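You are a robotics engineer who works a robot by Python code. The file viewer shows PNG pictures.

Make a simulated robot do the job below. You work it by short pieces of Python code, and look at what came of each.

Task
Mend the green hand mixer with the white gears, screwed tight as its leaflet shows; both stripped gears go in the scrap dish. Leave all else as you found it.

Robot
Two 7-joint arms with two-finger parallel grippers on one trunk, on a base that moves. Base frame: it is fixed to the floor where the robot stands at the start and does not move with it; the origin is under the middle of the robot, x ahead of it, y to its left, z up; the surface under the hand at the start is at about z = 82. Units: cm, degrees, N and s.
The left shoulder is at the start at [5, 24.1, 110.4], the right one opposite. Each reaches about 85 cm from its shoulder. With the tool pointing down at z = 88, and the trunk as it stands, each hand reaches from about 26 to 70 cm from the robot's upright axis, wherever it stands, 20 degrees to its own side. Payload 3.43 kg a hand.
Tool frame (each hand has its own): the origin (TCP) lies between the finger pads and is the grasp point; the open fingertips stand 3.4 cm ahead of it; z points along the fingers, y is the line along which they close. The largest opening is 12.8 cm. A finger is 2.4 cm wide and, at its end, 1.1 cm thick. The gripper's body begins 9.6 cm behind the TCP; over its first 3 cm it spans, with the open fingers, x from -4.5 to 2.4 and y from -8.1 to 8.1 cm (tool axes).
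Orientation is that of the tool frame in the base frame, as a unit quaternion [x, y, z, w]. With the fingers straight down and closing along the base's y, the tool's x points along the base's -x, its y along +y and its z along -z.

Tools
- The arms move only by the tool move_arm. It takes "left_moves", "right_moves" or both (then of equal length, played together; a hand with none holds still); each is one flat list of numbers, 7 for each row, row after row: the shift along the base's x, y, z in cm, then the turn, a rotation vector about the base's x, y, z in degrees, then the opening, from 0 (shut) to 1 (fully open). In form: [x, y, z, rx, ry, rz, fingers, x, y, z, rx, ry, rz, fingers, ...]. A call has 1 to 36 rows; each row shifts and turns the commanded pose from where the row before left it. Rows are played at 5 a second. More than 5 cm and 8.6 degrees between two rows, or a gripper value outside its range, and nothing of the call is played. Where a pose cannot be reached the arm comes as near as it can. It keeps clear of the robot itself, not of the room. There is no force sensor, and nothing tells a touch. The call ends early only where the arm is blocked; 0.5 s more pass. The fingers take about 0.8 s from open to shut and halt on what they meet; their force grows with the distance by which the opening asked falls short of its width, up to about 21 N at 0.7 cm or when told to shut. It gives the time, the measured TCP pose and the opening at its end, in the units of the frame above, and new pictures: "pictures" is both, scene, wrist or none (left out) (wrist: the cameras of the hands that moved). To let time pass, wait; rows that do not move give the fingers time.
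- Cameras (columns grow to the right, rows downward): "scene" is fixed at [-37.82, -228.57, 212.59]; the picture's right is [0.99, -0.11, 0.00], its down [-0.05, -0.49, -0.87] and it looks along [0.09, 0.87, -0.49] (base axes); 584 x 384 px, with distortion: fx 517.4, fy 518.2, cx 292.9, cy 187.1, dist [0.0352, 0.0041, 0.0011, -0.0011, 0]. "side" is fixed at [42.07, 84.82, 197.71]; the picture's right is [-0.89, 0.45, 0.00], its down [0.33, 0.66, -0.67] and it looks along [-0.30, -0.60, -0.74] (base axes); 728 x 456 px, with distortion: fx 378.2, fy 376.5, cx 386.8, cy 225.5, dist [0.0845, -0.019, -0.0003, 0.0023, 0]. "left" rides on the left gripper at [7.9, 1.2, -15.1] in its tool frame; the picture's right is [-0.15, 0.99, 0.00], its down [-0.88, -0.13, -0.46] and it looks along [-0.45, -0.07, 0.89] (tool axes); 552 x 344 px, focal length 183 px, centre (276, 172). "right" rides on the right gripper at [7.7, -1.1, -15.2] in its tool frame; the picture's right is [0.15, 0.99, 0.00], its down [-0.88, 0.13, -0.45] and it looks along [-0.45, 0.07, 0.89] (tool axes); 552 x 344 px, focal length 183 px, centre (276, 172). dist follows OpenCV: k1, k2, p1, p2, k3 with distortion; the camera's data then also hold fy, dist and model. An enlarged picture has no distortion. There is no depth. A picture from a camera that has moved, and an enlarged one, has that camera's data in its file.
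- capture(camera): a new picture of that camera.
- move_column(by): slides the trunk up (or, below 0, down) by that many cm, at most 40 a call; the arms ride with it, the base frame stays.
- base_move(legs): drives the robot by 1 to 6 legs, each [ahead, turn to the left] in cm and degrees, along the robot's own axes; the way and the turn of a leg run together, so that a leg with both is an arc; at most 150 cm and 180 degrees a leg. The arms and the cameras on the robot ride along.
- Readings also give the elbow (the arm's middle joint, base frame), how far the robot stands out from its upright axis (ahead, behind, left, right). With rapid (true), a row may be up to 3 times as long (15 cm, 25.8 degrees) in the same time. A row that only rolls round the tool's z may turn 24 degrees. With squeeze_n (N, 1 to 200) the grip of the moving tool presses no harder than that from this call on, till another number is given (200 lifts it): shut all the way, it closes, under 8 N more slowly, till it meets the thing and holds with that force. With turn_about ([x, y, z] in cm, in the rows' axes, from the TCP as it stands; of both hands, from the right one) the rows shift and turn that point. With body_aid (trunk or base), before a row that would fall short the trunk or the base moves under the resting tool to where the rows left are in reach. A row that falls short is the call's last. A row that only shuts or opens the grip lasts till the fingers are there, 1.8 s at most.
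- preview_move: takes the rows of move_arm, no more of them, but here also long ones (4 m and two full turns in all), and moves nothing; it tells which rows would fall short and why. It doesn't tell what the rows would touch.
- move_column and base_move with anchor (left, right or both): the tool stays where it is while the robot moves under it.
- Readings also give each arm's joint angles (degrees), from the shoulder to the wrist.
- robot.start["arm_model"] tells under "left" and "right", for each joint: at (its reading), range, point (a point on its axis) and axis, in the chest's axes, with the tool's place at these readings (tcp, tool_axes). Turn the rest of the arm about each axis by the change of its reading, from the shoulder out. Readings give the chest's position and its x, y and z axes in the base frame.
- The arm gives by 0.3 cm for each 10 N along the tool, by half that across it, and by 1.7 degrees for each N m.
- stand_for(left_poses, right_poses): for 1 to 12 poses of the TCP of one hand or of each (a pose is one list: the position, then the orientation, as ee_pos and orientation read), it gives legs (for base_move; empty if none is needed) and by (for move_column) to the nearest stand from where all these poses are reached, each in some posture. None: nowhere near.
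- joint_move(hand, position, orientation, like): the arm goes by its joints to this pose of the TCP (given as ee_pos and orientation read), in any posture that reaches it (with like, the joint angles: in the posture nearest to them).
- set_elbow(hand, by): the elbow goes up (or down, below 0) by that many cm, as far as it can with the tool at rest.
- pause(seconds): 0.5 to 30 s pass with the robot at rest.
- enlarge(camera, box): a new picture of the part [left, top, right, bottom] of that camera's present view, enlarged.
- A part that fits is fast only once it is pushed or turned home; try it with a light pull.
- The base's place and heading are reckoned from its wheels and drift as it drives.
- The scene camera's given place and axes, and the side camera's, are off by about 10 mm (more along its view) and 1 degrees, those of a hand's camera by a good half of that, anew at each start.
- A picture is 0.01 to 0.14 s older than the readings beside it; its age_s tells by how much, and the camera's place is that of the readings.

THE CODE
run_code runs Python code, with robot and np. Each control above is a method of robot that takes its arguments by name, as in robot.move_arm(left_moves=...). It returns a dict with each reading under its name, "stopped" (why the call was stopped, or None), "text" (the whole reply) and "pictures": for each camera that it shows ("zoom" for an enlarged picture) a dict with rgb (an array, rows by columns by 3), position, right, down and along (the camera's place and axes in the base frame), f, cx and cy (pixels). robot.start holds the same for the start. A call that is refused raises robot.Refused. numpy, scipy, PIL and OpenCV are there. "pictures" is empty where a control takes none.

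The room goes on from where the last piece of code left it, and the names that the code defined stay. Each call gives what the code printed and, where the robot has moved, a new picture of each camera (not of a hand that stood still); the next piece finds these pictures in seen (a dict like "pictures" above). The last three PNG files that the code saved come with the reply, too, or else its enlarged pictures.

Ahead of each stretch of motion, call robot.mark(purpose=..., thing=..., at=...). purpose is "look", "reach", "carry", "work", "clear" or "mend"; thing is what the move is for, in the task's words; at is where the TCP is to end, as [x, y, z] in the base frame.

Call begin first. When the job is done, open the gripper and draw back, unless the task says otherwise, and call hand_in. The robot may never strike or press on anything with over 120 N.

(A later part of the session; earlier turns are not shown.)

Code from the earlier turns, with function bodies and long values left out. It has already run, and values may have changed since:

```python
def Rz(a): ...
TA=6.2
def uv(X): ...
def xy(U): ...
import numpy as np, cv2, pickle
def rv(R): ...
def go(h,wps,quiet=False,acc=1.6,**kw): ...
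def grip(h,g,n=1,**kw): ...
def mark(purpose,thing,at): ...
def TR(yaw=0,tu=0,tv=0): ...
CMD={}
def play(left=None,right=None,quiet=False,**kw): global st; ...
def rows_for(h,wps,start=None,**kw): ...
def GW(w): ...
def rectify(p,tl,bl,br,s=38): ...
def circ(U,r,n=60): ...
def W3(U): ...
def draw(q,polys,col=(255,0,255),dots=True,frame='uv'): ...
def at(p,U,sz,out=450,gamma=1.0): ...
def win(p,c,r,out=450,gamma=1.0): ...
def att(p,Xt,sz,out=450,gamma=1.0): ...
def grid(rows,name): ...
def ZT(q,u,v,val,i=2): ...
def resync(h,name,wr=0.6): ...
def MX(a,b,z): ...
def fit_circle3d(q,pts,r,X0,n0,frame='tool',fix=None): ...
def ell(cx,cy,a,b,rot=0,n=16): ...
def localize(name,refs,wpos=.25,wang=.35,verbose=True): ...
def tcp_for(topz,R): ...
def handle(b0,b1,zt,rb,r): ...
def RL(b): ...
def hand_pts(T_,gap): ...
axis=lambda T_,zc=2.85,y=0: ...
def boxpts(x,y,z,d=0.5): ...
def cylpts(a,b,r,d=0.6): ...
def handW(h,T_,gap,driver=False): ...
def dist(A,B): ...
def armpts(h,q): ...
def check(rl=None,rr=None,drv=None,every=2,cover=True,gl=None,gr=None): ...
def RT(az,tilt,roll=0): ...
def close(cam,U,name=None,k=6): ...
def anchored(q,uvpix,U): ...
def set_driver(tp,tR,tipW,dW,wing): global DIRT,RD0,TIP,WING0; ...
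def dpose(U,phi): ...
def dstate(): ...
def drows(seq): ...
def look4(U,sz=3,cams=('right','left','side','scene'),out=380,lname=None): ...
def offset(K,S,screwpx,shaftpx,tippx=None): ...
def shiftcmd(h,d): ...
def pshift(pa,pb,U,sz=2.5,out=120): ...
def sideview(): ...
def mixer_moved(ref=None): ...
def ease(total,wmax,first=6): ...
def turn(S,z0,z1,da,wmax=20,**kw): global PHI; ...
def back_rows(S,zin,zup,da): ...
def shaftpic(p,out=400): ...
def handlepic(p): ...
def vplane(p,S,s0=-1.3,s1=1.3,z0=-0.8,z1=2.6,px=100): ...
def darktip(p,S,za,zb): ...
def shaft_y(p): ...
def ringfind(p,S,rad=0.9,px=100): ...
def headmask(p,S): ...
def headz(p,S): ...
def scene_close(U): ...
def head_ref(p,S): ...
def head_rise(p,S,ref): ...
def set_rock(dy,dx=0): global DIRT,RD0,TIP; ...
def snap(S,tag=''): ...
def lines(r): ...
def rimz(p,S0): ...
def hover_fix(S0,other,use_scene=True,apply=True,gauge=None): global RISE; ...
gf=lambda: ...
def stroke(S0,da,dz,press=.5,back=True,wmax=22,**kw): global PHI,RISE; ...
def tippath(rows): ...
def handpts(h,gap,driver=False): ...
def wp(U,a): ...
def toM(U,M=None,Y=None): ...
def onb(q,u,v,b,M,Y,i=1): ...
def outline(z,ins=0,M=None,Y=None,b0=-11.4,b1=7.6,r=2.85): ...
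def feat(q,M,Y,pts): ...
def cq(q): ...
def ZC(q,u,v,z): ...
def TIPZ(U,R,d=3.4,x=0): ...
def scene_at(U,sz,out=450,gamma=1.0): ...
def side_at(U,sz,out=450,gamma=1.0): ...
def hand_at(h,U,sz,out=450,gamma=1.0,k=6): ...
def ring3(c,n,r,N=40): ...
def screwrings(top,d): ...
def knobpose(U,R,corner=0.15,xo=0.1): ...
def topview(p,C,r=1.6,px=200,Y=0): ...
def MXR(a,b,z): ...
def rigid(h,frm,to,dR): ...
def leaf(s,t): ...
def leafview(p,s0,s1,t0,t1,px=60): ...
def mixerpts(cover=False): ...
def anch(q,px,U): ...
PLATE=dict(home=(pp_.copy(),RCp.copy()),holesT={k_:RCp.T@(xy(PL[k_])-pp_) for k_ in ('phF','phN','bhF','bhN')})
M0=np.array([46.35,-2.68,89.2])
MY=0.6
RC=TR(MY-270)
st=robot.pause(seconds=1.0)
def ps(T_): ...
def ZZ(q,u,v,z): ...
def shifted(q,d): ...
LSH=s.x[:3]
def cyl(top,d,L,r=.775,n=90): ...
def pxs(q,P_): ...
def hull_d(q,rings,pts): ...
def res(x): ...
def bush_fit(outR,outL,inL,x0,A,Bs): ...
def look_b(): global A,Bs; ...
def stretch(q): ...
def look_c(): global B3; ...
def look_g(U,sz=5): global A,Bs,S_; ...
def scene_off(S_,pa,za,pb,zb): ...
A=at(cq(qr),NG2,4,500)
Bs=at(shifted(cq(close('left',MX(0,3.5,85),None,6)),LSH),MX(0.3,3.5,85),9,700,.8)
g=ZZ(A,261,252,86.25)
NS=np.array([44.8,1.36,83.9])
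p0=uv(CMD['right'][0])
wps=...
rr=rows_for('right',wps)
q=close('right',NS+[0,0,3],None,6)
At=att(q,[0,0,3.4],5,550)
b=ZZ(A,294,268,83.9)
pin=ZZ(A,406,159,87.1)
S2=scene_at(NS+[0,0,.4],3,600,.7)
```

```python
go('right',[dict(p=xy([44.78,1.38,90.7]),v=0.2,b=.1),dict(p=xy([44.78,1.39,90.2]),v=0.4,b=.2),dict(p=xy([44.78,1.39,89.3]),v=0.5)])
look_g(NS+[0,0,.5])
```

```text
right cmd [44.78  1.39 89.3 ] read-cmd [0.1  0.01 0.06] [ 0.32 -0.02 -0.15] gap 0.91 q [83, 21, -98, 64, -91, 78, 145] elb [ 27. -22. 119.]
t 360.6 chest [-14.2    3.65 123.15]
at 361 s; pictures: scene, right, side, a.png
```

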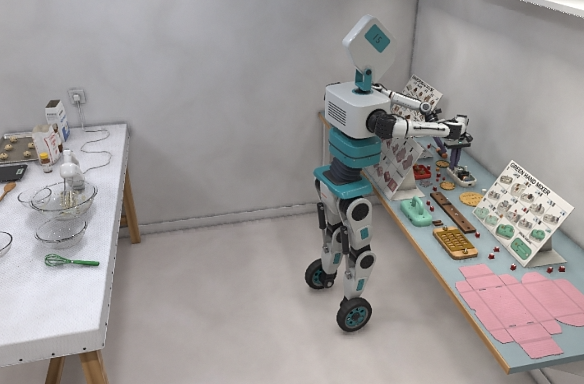

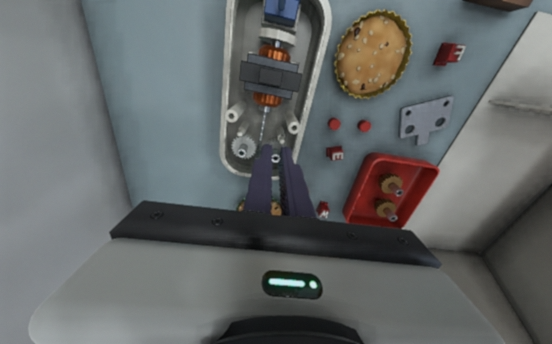

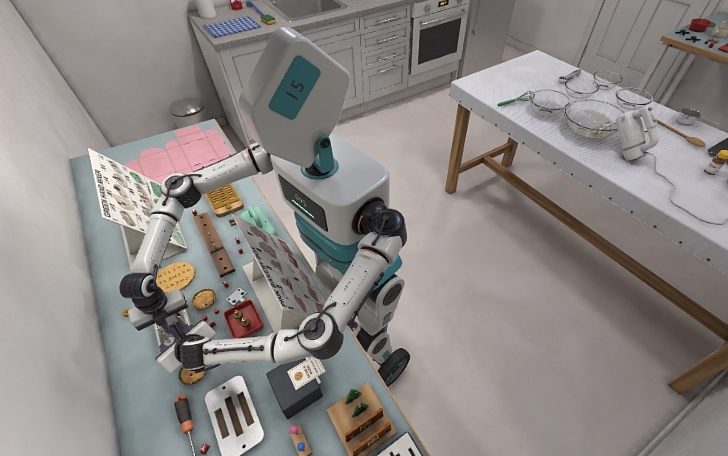

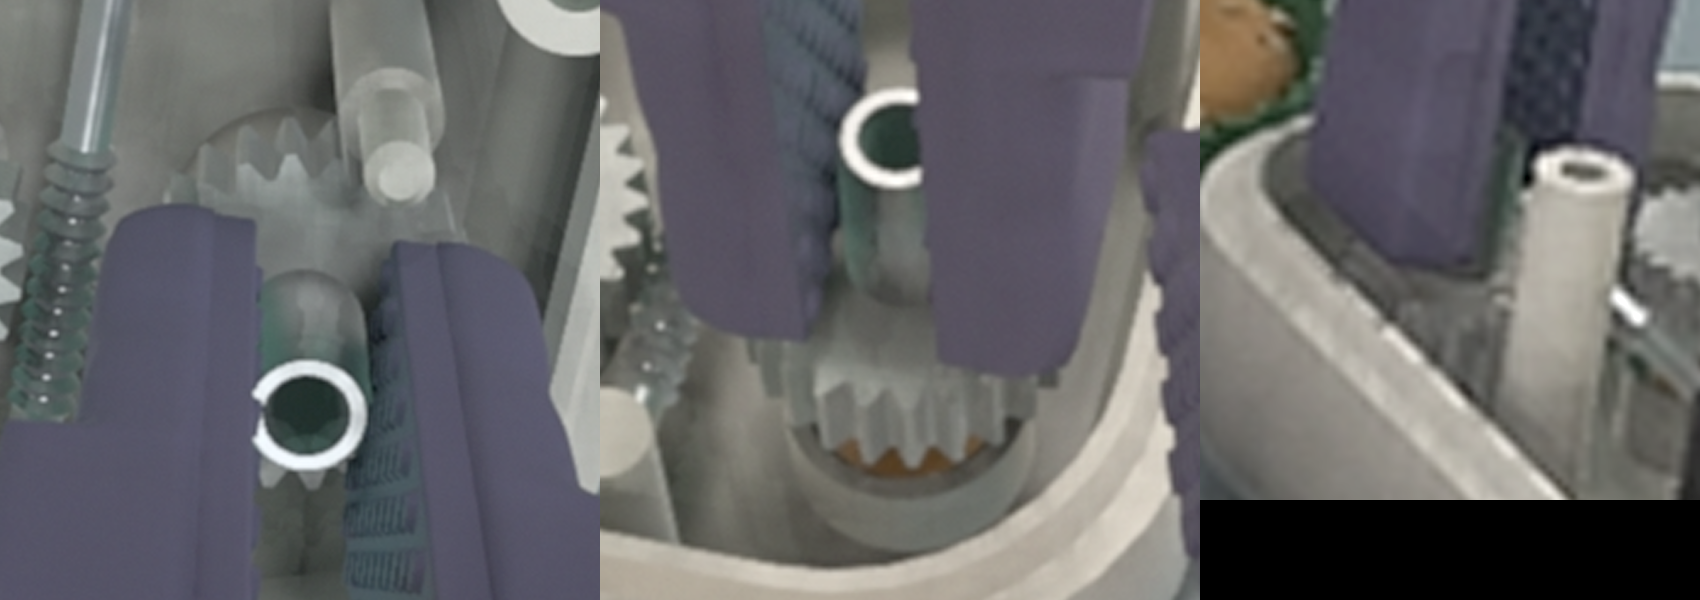

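```python
mark('work','press the second white gear home',xy([44.78,1.39,88.8]))
go('right',[dict(p=xy([44.78,1.39,88.8]),v=0.25)])
mark('clear','second white gear',xy([44.78,1.39,93]))
play(right=[np.r_[0,0,.27,0,0,0,0],np.r_[0,0,0,0,0,0,GW(1.75)]],quiet=True)
pp,RP=PLATE['park']; UP=uv(pp)
wps=[dict(p=xy([44.78,1.39,92.6]),v=1.8,b=1.0),dict(p=xy([38,-1.5,93.2]),R=TR(-262),b=2.5),dict(p=xy([UP[0]+1,UP[1],91.5]),R=RP,g=GW(7.0),b=2),dict(p=xy([UP[0],UP[1],87.6]),v=1.8)]
rr=rows_for('right',wps); check(None,rr,every=2,cover=False)
mark('reach','grey plate',pp)
play(right=rr)
qr=close('right',np.r_[UP[:2],82.1],None,4.6); A=at(cq(qr),np.r_[UP[:2],82.1],11,750)
Bs=at(shifted(cq(close('left',MX(0,3.5,85),None,6)),LSH),MX(0.3,3.5,85),9,700,.8)
grid([[A,Bs]],'/workdir/a.png')
```

```text
right cmd [44.78  1.39 88.8 ] read-cmd [ 0.03 -0.03  0.29] [ 0.4  -0.1  -0.07] gap 0.91 q [83, 21, -98, 63, -91, 78, 144] elb [ 27. -22. 119.]
t 361.2 chest [-14.27   3.69 123.08] 
0 L [44.  9. 96.] R [45.  1. 90.] L-R 2.4 leaflets 9.2 8.0 mixer 7.3 1.4 q7 124 145
2 L [44.  9. 96.] R [43.  1. 93.] L-R 3.0 leaflets 9.2 9.5 mixer 7.3 1.9 q7 124 148
4 L [44.  9. 96.] R [36. -2. 93.] L-R 4.8 leaflets 9.2 11.7 mixer 7.3 2.3 q7 124 151
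6 L [44.  9. 96.] R [29. -5. 92.] L-R 9.9 leaflets 9.2 6.2 mixer 7.3 8.6 q7 124 151
8 L [44.  9. 96.] R [27. -5. 89.] L-R 10.6 leaflets 9.2 5.6 mixer 7.3 10.0 q7 124 152
9 L [44.  9. 96.] R [27. -5. 88.] L-R 10.7 leaflets 9.2 5.3 mixer 7.3 10.0 q7 124 152
right cmd [26.8 -4.9 87.6] read-cmd [-0.1  -0.01 -0.19] [-0.03  0.16  0.05] gap 7.0 q [84, 44, -105, 116, -103, 75, 152] elb [ 23. -34. 119.]
t 364.5 chest [-14.19   3.75 122.38]
at 365 s; pictures: scene, right, side, a.png
```

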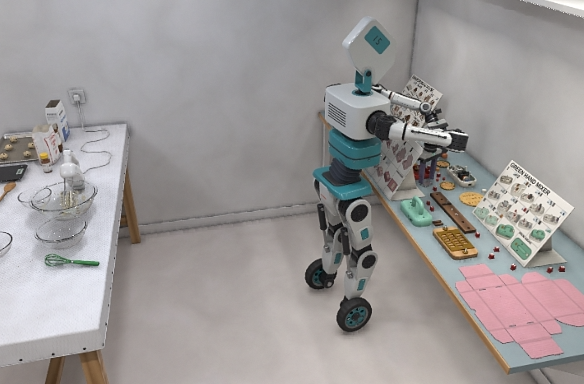

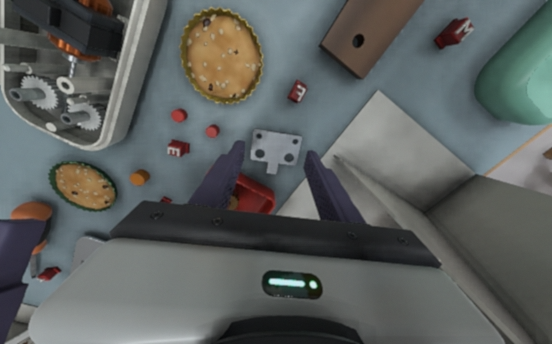

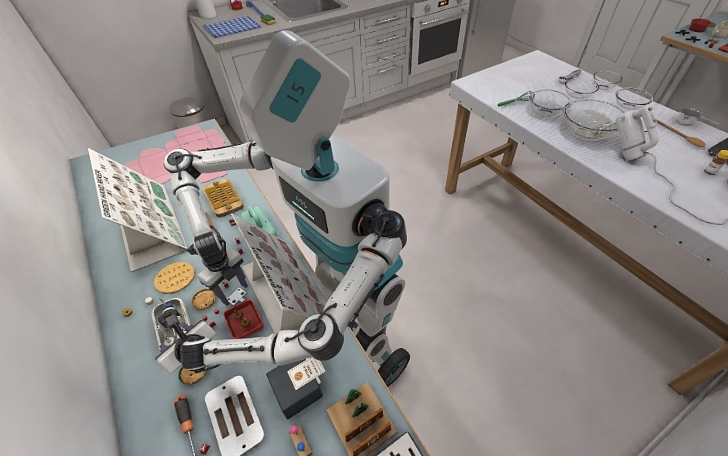

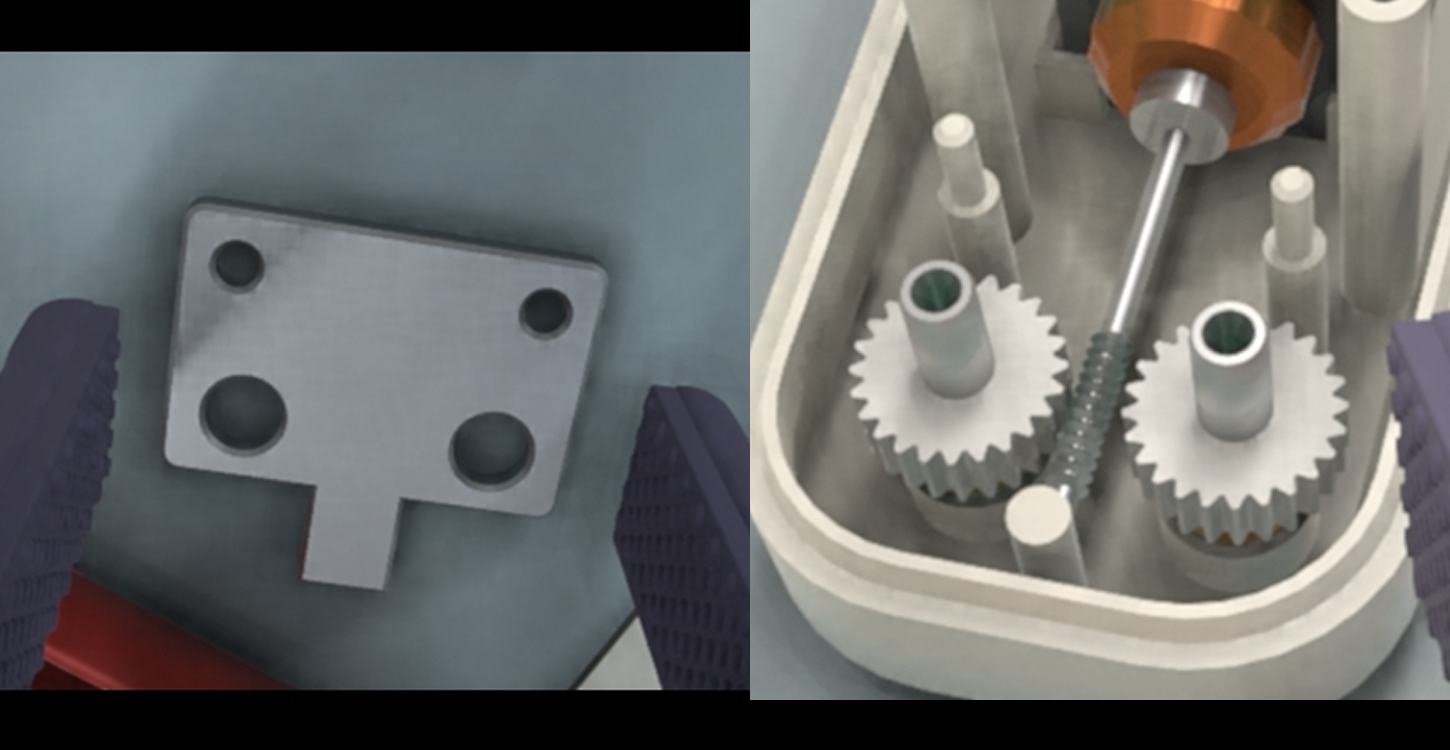

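```python
zt=82.17+.19
H_={k:ZZ(A,*p_,zt) for k,p_ in dict(phF=(237,266),phN=(546,313),bhF=(243,414),bhN=(491,450)).items()}
for k,v_ in H_.items(): print(k,v_, 'in tool at park',RP.T@(xy(v_)-pp))
print(np.linalg.norm(H_['phF']-H_['phN']),np.linalg.norm(H_['bhF']-H_['bhN']))
print('hole d',np.linalg.norm(ZZ(A,211,263,zt)-ZZ(A,264,270,zt)),np.linalg.norm(ZZ(A,200,408,zt)-ZZ(A,287,420,zt)))
print('corners',[RP.T@(xy(ZZ(A,*p_,zt))-pp) for p_ in [(188,205),(609,269),(162,464),(551,519),(304,579),(384,590)]])
```

```text
phF [29.35 -5.3  82.36] in tool at park [ 1.4  -2.17  2.79]
phN [25.31 -7.08 82.36] in tool at park [1.38 2.25 2.79]
bhF [28.16 -3.43 82.36] in tool at park [-0.79 -1.84  2.79]
bhN [24.76 -4.91 82.36] in tool at park [-0.81  1.87  2.79]
4.419624416294762 3.7040930245626877
hole d 0.7437666183510314 1.2805757565947467
corners [array([ 2.16, -2.93,  2.79]), array([2.14, 3.  , 2.79]), array([-1.76, -2.94,  2.79]), array([-1.8 ,  2.98,  2.79]), array([-3.37, -0.6 ,  2.79]), array([-3.38,  0.66,  2.79])]
at 365 s; pictures: none, as the robot has not moved
```

```python
tg=pp+RP@np.array([0,0.03,0]); tg[2]=85.3
go('right',[dict(p=tg,v=1.0)])
S_=scene_at(np.r_[UP[:2],82.5],10,600,.9); A=hand_at('right',np.r_[UP[:2],82.1],10,600,1,4.6)
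grid([[A,S_]],'/workdir/b.png')
```

```text
right cmd [26.77 -4.91 85.3 ] read-cmd [0.13 0.03 0.2 ] [-0.    0.    0.05] gap 6.95 q [81, 43, -106, 114, -105, 73, 152] elb [ 23. -33. 118.]
t 365.5 chest [-14.28   3.57 122.47]
at 366 s; pictures: scene, right, side, b.png
```

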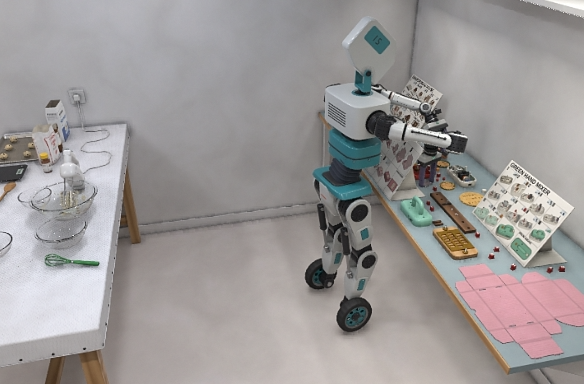

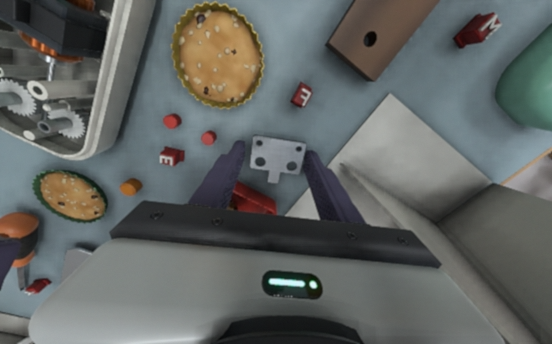

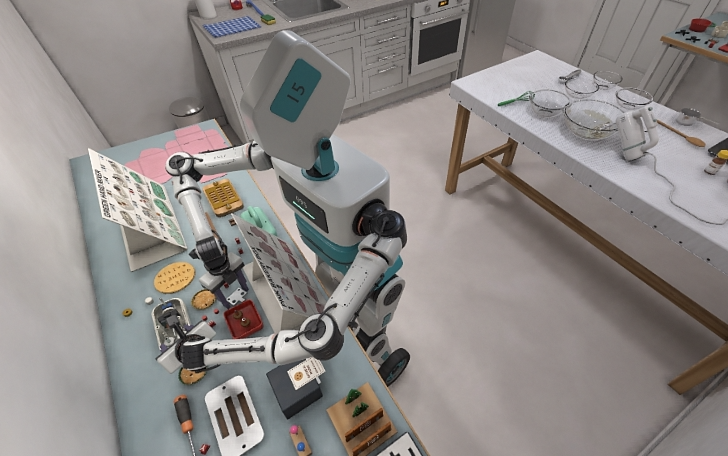

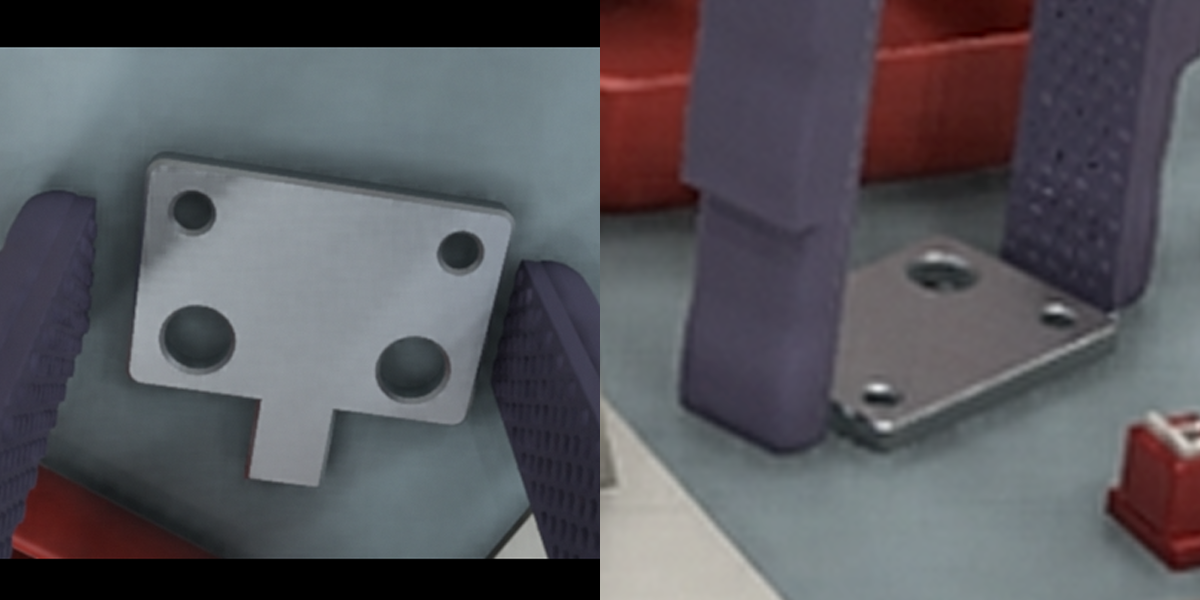

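```python
qr=close('right',np.r_[UP[:2],82.1],None,4.6); At=att(qr,[0,0,3.2],10,800)
print([ (z,np.linalg.norm(ZZ(A,192,213,z)-ZZ(A,461,252,z)).round(3),np.linalg.norm(ZZ(A,197,339,z)-ZZ(A,413,369,z)).round(3)) for z in (81.9,82.1,82.3,82.5)])
r=robot.pause(seconds=0.5) if 0 else None
S_=scene_at(np.r_[UP[:2],86],24,800,.9); C_=side_at(np.r_[UP[:2],85],24,800,.9)
grid([[S_,C_]],'/workdir/a.png')
```

```text
[(81.9, np.float64(4.473), np.float64(3.765)), (82.1, np.float64(4.427), np.float64(3.727)), (82.3, np.float64(4.381), np.float64(3.688)), (82.5, np.float64(4.335), np.float64(3.649))]
at 366 s; pictures: a.png
```

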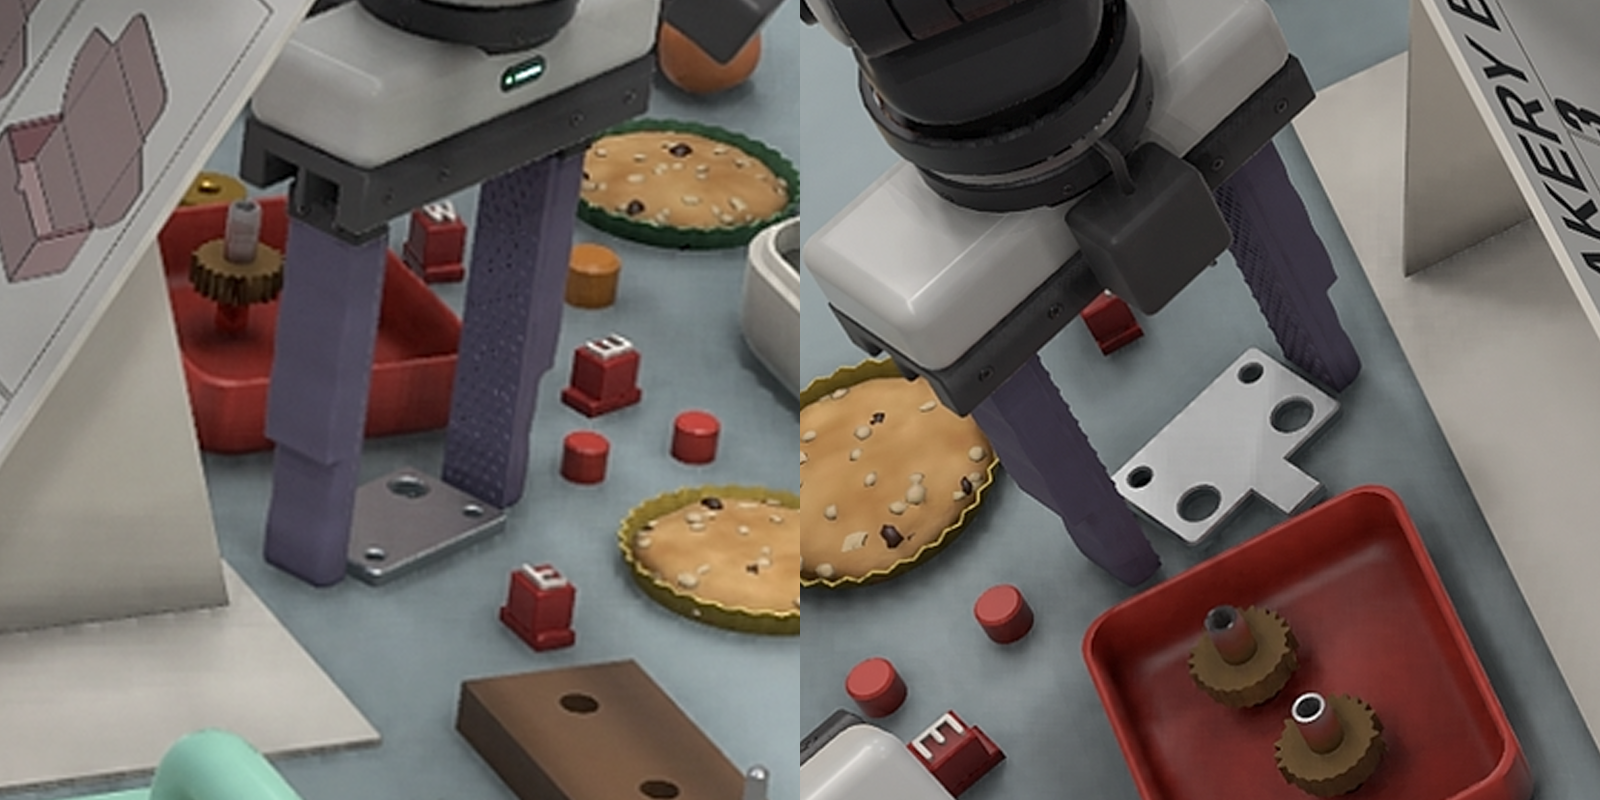

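```python
go('right',[dict(p=CMD['right'][0]+RP@np.array([0,.1,0])+[0,0,-.2],v=.2)])
A=hand_at('right',np.r_[UP[:2],82.1],10,600,1,4.6); S_=scene_at(np.r_[UP[:2],82.5],10,600,.9)
grid([[A,S_]],'/workdir/b.png')
```

```text
right cmd [26.68 -4.95 85.1 ] read-cmd [0.22 0.06 0.4 ] [0.07 0.09 0.05] gap 6.95 q [81, 43, -106, 114, -105, 73, 152] elb [ 23. -33. 118.]
t 366.1 chest [-14.29   3.57 122.46]
at 366 s; pictures: scene, side, b.png
```

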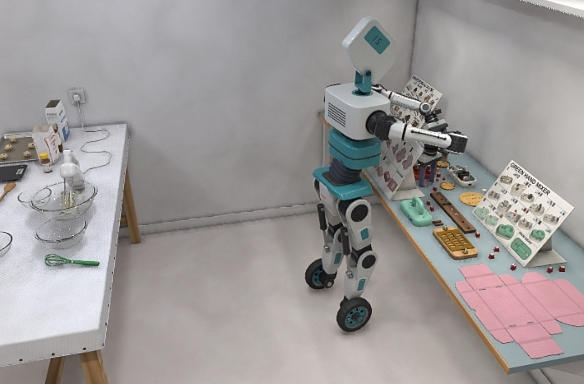

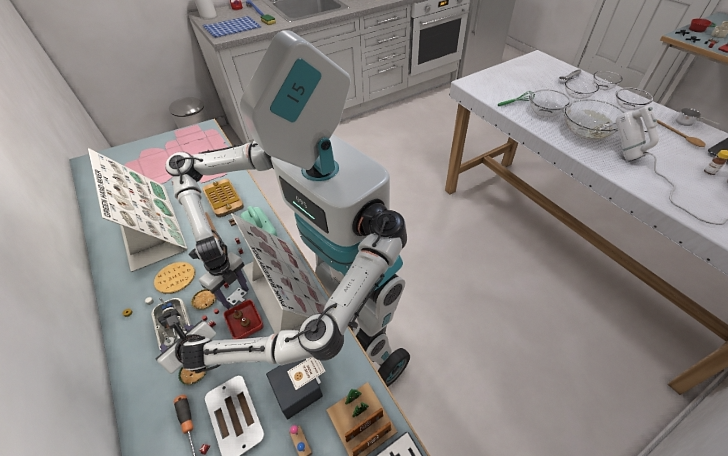

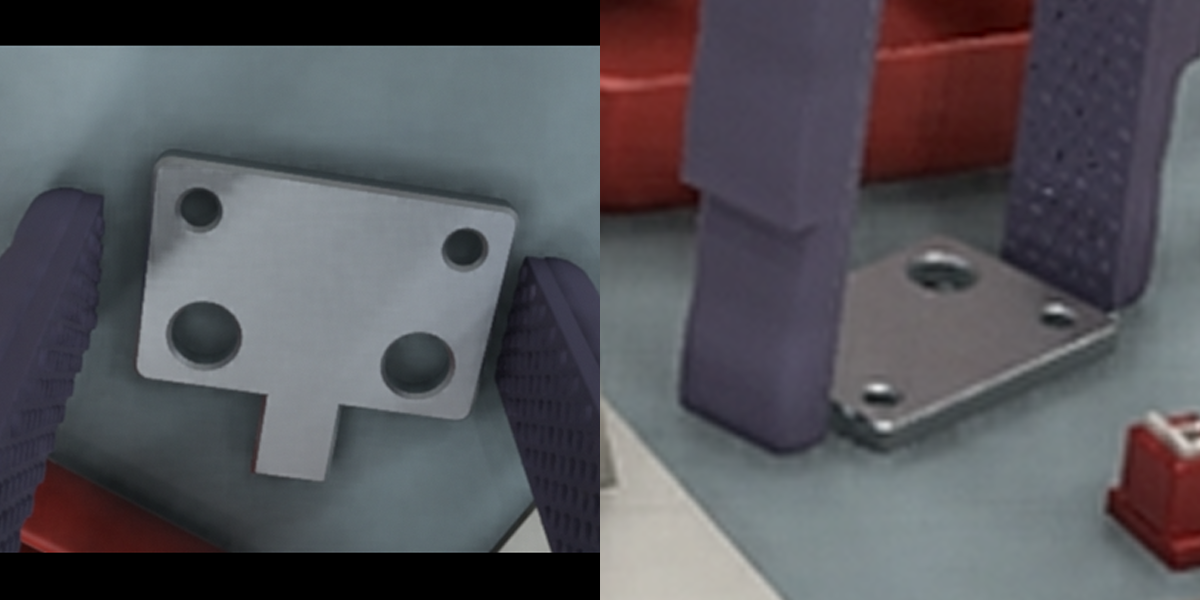

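```python
go('right',[dict(p=np.r_[CMD['right'][0][:2],85.58],v=.3)])
grip('right',0,squeeze_n=16)
```

```text
right cmd [26.68 -4.95 85.58] read-cmd [ 0.01 -0.07 -0.06] [-0.03  0.16  0.05] gap 7.0 q [81, 44, -106, 114, -105, 73, 152] elb [ 23. -34. 118.]
t 367.6 chest [-14.23   3.57 122.45] 
right cmd [26.68 -4.95 85.58] read-cmd [ 0.01 -0.05 -0.04] [-0.03  0.16  0.05] gap 5.93 q [81, 44, -106, 114, -105, 73, 152] elb [ 23. -34. 118.]
t 368.6 chest [-14.23   3.57 122.45]
at 369 s; pictures: scene, right, side
```

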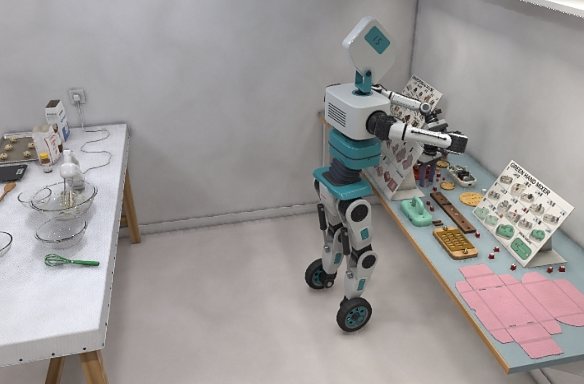

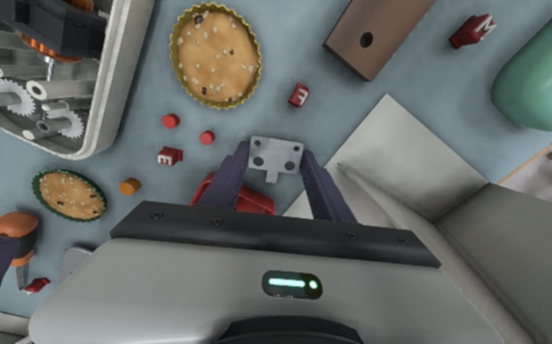

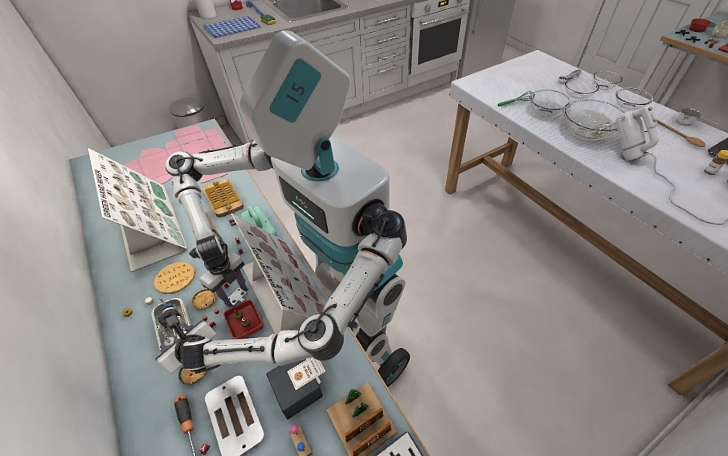

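```python
mark('carry','grey plate onto the gear shafts and pins',xy([46.6,0.6,89.3]))
p0=uv(CMD['right'][0])
go('right',[dict(p=xy(p0+[0,-.1,2.0]),v=.8)])
qr=close('right',p0+[0,0,-1.2],None,4.6); At=att(qr,[0,0,3.1],9,750)
grid([[At,scene_at(p0+[0,0,-1.4],10,600,.9)]],'/workdir/a.png')
```

```text
right cmd [26.68 -5.05 87.58] read-cmd [ 0.02 -0.11  0.  ] [-0.    0.    0.05] gap 5.93 q [83, 45, -104, 116, -103, 76, 152] elb [ 23. -34. 119.]
t 369.7 chest [-14.23   3.56 122.45]
at 370 s; pictures: scene, right, side, a.png
```

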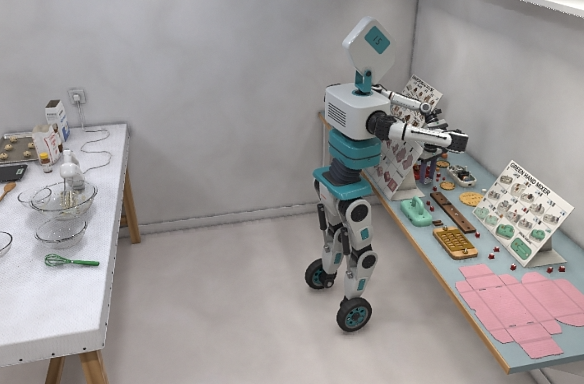

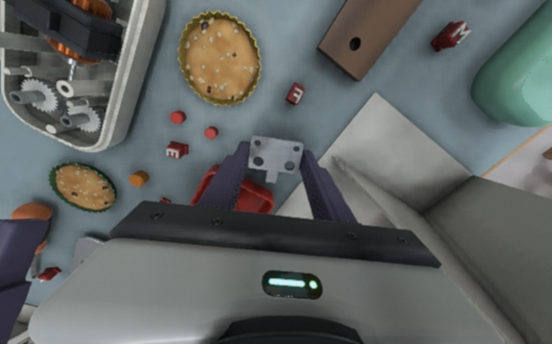

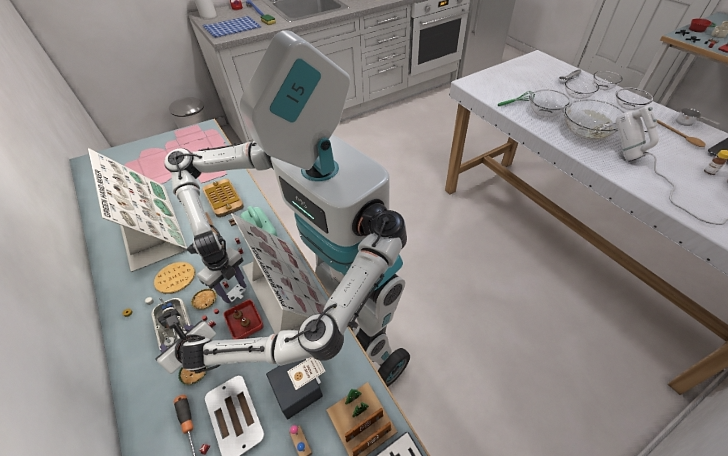

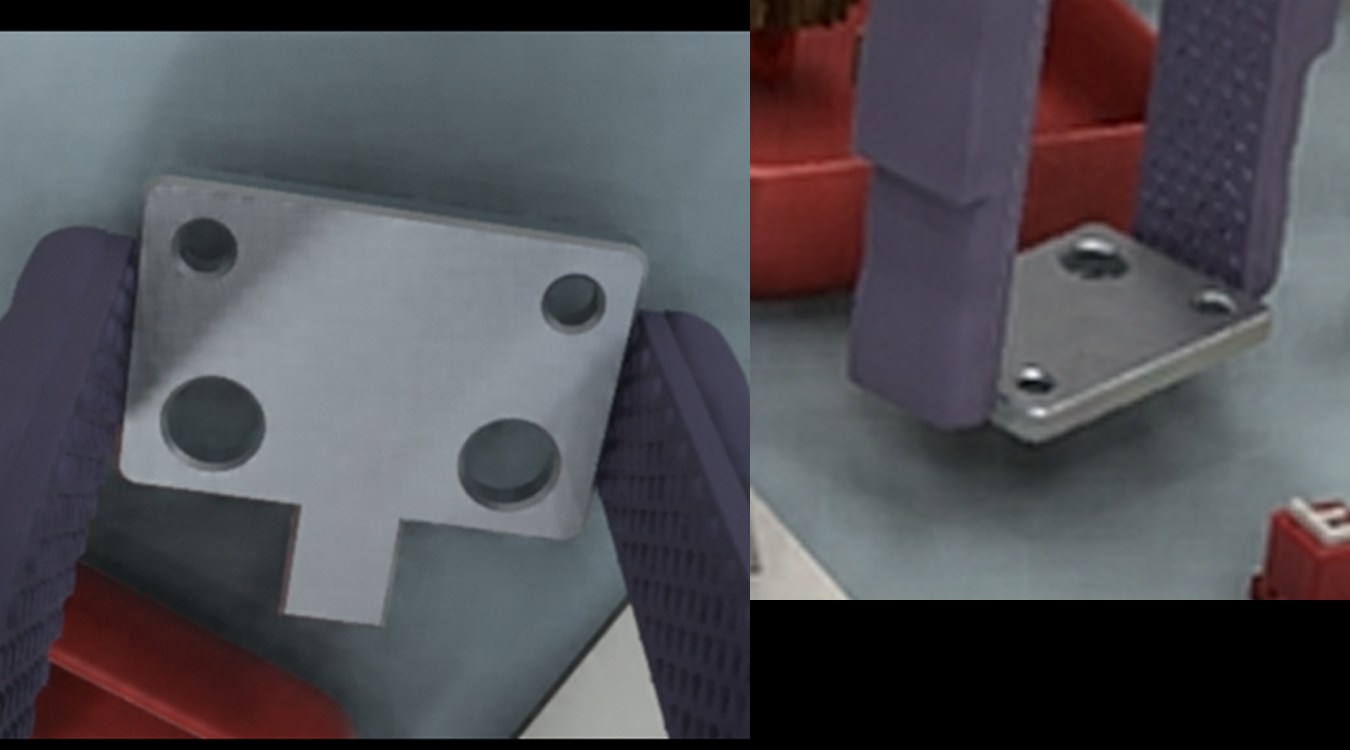

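```python
PX=dict(phF=(205,247),phN=(574,303),bhF=(213,423),bhN=(509,464))
for z in (2.95,3.1,3.2,3.3):
    h={k:ZT(At,*p_,z) for k,p_ in PX.items()}; print(z,{k:v[:2].round(2).tolist() for k,v in h.items()},np.linalg.norm(h['phF']-h['phN']).round(3),np.linalg.norm(h['bhF']-h['bhN']).round(3), 'w',np.linalg.norm(ZT(At,132,330,z)-ZT(At,615,400,z)).round(3))
HT={k:ZT(At,*p_,3.12) for k,p_ in PX.items()}
# pins in the CMD frame as last seen
PINF=np.array([48.8,-0.8]); PINN=np.array([44.43,-0.77]); SHF=np.array([48.52,1.3]); SHN=np.array([44.8,1.33])
def fit2(src,dst):
    src=np.array(src);dst=np.array(dst); a=src-src.mean(0); b=dst-dst.mean(0); th=np.arctan2((a[:,0]*b[:,1]-a[:,1]*b[:,0]).sum(),(a*b).sum()); R2=Rz(np.degrees(th))[:2,:2]
    return np.degrees(th),dst.mean(0)-R2@src.mean(0),(dst-(src@R2.T+dst.mean(0)-R2@src.mean(0)))
def plate_pose(tg):
    R0=TR(-270); src=[(Rz(-TA)@R0@HT[k])[:2] for k in ('phF','phN','bhF','bhN')]
    th,t,e=fit2(src,tg); print('yaw',round(th,2),'tcp',t.round(2),'res',e.round(2).tolist()); return t,TR(-270+th)
t,RPL=plate_pose([PINF,PINN,SHF,SHN])
p0=uv(CMD['right'][0])
wps=[dict(p=xy(p0+[.5,-.3,4.2]),v=3,b=1.5),dict(p=xy([37,-1.8,93.4]),R=TR(-260),b=3),dict(p=xy([t[0]-2,t[1]-.1,93.3]),R=RPL,b=1.5),dict(p=xy([t[0],t[1],92.9]),b=.7),dict(p=xy([t[0],t[1],91.4]),v=1.0)]
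rr=rows_for('right',wps); check(None,rr,every=1,cover=False,gr=5.93)
```

```text
2.95 {'phF': [1.34, -2.18], 'phN': [1.3, 2.15], 'bhF': [-0.84, -1.85], 'bhN': [-0.86, 1.79]} 4.33 3.637 w 5.808
3.1 {'phF': [1.29, -2.19], 'phN': [1.25, 2.18], 'bhF': [-0.91, -1.85], 'bhN': [-0.93, 1.81]} 4.364 3.666 w 5.853
3.2 {'phF': [1.25, -2.19], 'phN': [1.22, 2.2], 'bhF': [-0.96, -1.85], 'bhN': [-0.97, 1.83]} 4.387 3.685 w 5.884
3.3 {'phF': [1.22, -2.19], 'phN': [1.18, 2.22], 'bhF': [-1.01, -1.86], 'bhN': [-1.02, 1.85]} 4.409 3.704 w 5.914
yaw -0.22 tcp [46.63  0.43] res [[-0.01, 0.06], [-0.01, 0.03], [0.04, -0.05], [-0.01, -0.05]]
0 L [44.  9. 96.] R [27. -5. 89.] L-R 11.0 leaflets 9.1 5.3 mixer 7.3 10.7 q7 124 152
1 L [44.  9. 96.] R [27. -5. 91.] L-R 11.3 leaflets 9.1 5.0 mixer 7.3 10.6 q7 124 151
2 L [44.  9. 96.] R [31. -4. 92.] L-R 9.1 leaflets 9.1 7.5 mixer 7.3 7.8 q7 124 151
3 L [44.  9. 96.] R [35. -3. 93.] L-R 5.8 leaflets 9.1 11.2 mixer 7.3 4.3 q7 124 151
4 L [44.  9. 96.] R [38. -1. 93.] L-R 4.6 leaflets 9.1 10.9 mixer 7.3 1.5 q7 124 150
5 L [44.  9. 96.] R [42. -0. 93.] L-R 4.4 leaflets 9.1 9.8 mixer 7.3 2.4 q7 124 148
6 L [44.  9. 96.] R [46.  0. 93.] L-R 3.2 leaflets 9.1 8.7 mixer 7.3 1.7 q7 124 144
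7 L [44.  9. 96.] R [47.  0. 92.] L-R 3.2 leaflets 9.1 8.2 mixer 7.3 1.4 q7 124 142
8 L [44.  9. 96.] R [47.  0. 91.] L-R 3.2 leaflets 9.1 7.9 mixer 7.3 1.4 q7 124 142
at 370 s; pictures: none, as the robot has not moved
```

```python
HT={k:ZT(At,*p_,3.22) for k,p_ in PX.items()}
t,RPL=plate_pose([PINF,PINN,SHF,SHN])
wps=[dict(p=xy(p0+[.5,-.3,4.4]),v=2.6,b=1.5),dict(p=xy([37,-1.5,93.7]),R=TR(-260),b=3,v=3.8),dict(p=xy([t[0]-2,t[1]-.1,93.5]),R=RPL,b=1.5,v=3.5),dict(p=xy([t[0],t[1],93.0]),b=.7,v=2),dict(p=xy([t[0],t[1],91.5]),v=.9)]
go('right',wps)
def look_p():
    global A,At,Bs,qr
    U=np.array([46.6,0.3,87.0]); qr=close('right',U,None,5.2); A=at(cq(qr),U,8.5,800,.9); Bs=at(shifted(cq(close('left',U,None,6)),LSH),U,8.5,750,.8)
    grid([[A,Bs]],'/workdir/a.png')
look_p()
```

```text
yaw -0.22 tcp [46.64  0.39] res [[-0.02, 0.06], [-0.0, 0.04], [0.03, -0.05], [-0.0, -0.05]]
right cmd [46.64  0.39 91.5 ] read-cmd [ 0.08 -0.   -0.06] [-0.07  0.25  0.18] gap 5.93 q [85, 21, -96, 59, -90, 81, 141] elb [ 27. -22. 120.]
t 372.3 chest [-14.27   3.62 122.63]
at 372 s; pictures: scene, right, side, a.png
```

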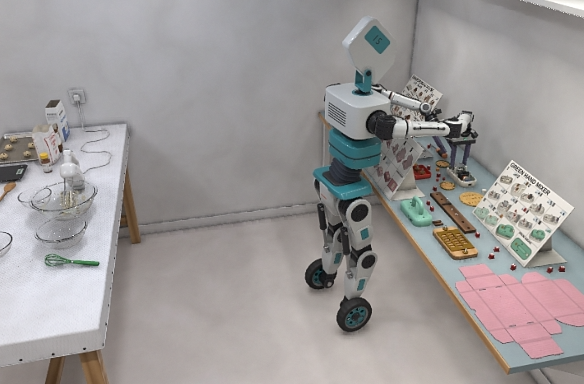

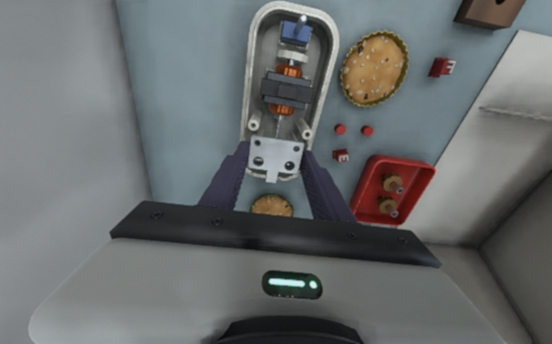

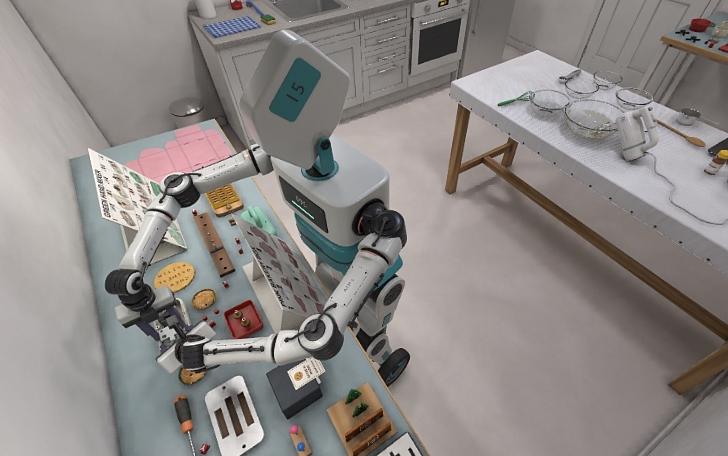

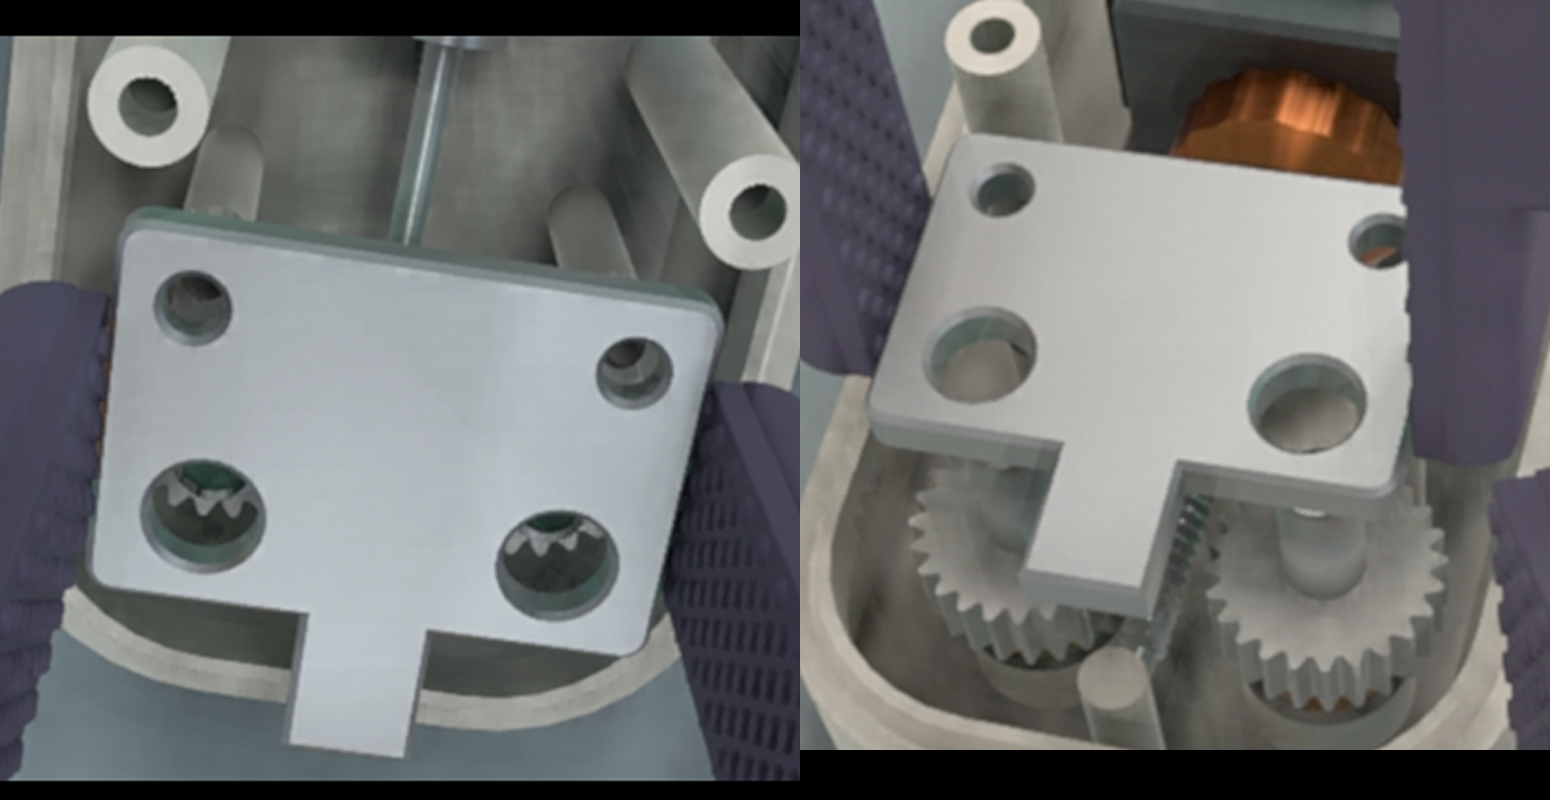

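```python
PF=ZZ(A,148,106,88.47); PN=ZZ(A,757,212,88.47); print(PF,PN,np.linalg.norm(PF-PN))
def setM(PF,PN):
    global M0,MY
    M0=np.r_[((PF+PN)/2)[:2],89.2]; d=PF-PN; MY=float(np.degrees(np.arctan2(d[1],d[0]))); print('M0',M0.round(2),'MY',round(MY,2), 'check',toM(PF).round(2),MX(2.9,0,88.47).round(2))
setM(PF,PN)
zt=uv(CMD['right'][0])[2]-3.22
for k,p_ in dict(phF=(193,308),phN=(634,373),bhF=(203,516),bhN=(558,565)).items(): print(k,toM(ZZ(A,*p_,zt)).round(2))
print('pin feet',toM(ZZ(A,226,165,82.2)).round(2),toM(ZZ(A,585,222,82.2)).round(2))
print('left',[toM(ZZ(Bs,*p_,zt)).round(2) for p_ in [(203,190),(180,355),(508,403)]],toM(ZZ(Bs,193,36,88.47)).round(2),'shaft bases',toM(ZZ(Bs,522,560,84.85)).round(2),'tab post',toM(ZZ(Bs,312,678,85.87)).round(2))
```

```text
[49.42 -2.77 88.47] [43.64 -2.62 88.47] 5.786289711075907
M0 [46.53 -2.7  89.2 ] MY -1.52 check [ 2.89 -0.   88.47] [49.43 -2.77 88.47]
phF [ 2.24  1.92 88.28]
phN [-2.15  1.84 88.28]
bhF [ 1.86  4.1  88.28]
bhN [-1.85  4.03 88.28]
pin feet [ 2.28  2.12 82.2 ] [-2.27  2.06 82.2 ]
left [array([ 2.18,  1.82, 88.28]), array([ 1.79,  3.99, 88.28]), array([-1.86,  3.9 , 88.28])] [ 2.85 -0.1  88.47] shaft bases [-1.82  3.78 84.85] tab post [-0.06  6.33 85.87]
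at 372 s; pictures: none, as the robot has not moved
```

```python
RPL=TR(-270.6)
go('right',[dict(p=xy([46.61,0.50,90.95]),R=RPL,v=.3)])
look_p()
```

```text
right cmd [46.61  0.5  90.95] read-cmd [ 0.05 -0.1  -0.01] [-0.15  0.17  0.08] gap 5.93 q [84, 21, -96, 59, -90, 80, 142] elb [ 27. -22. 120.]
t 373.0 chest [-14.27   3.62 122.63]
at 373 s; pictures: scene, right, side, a.png
```

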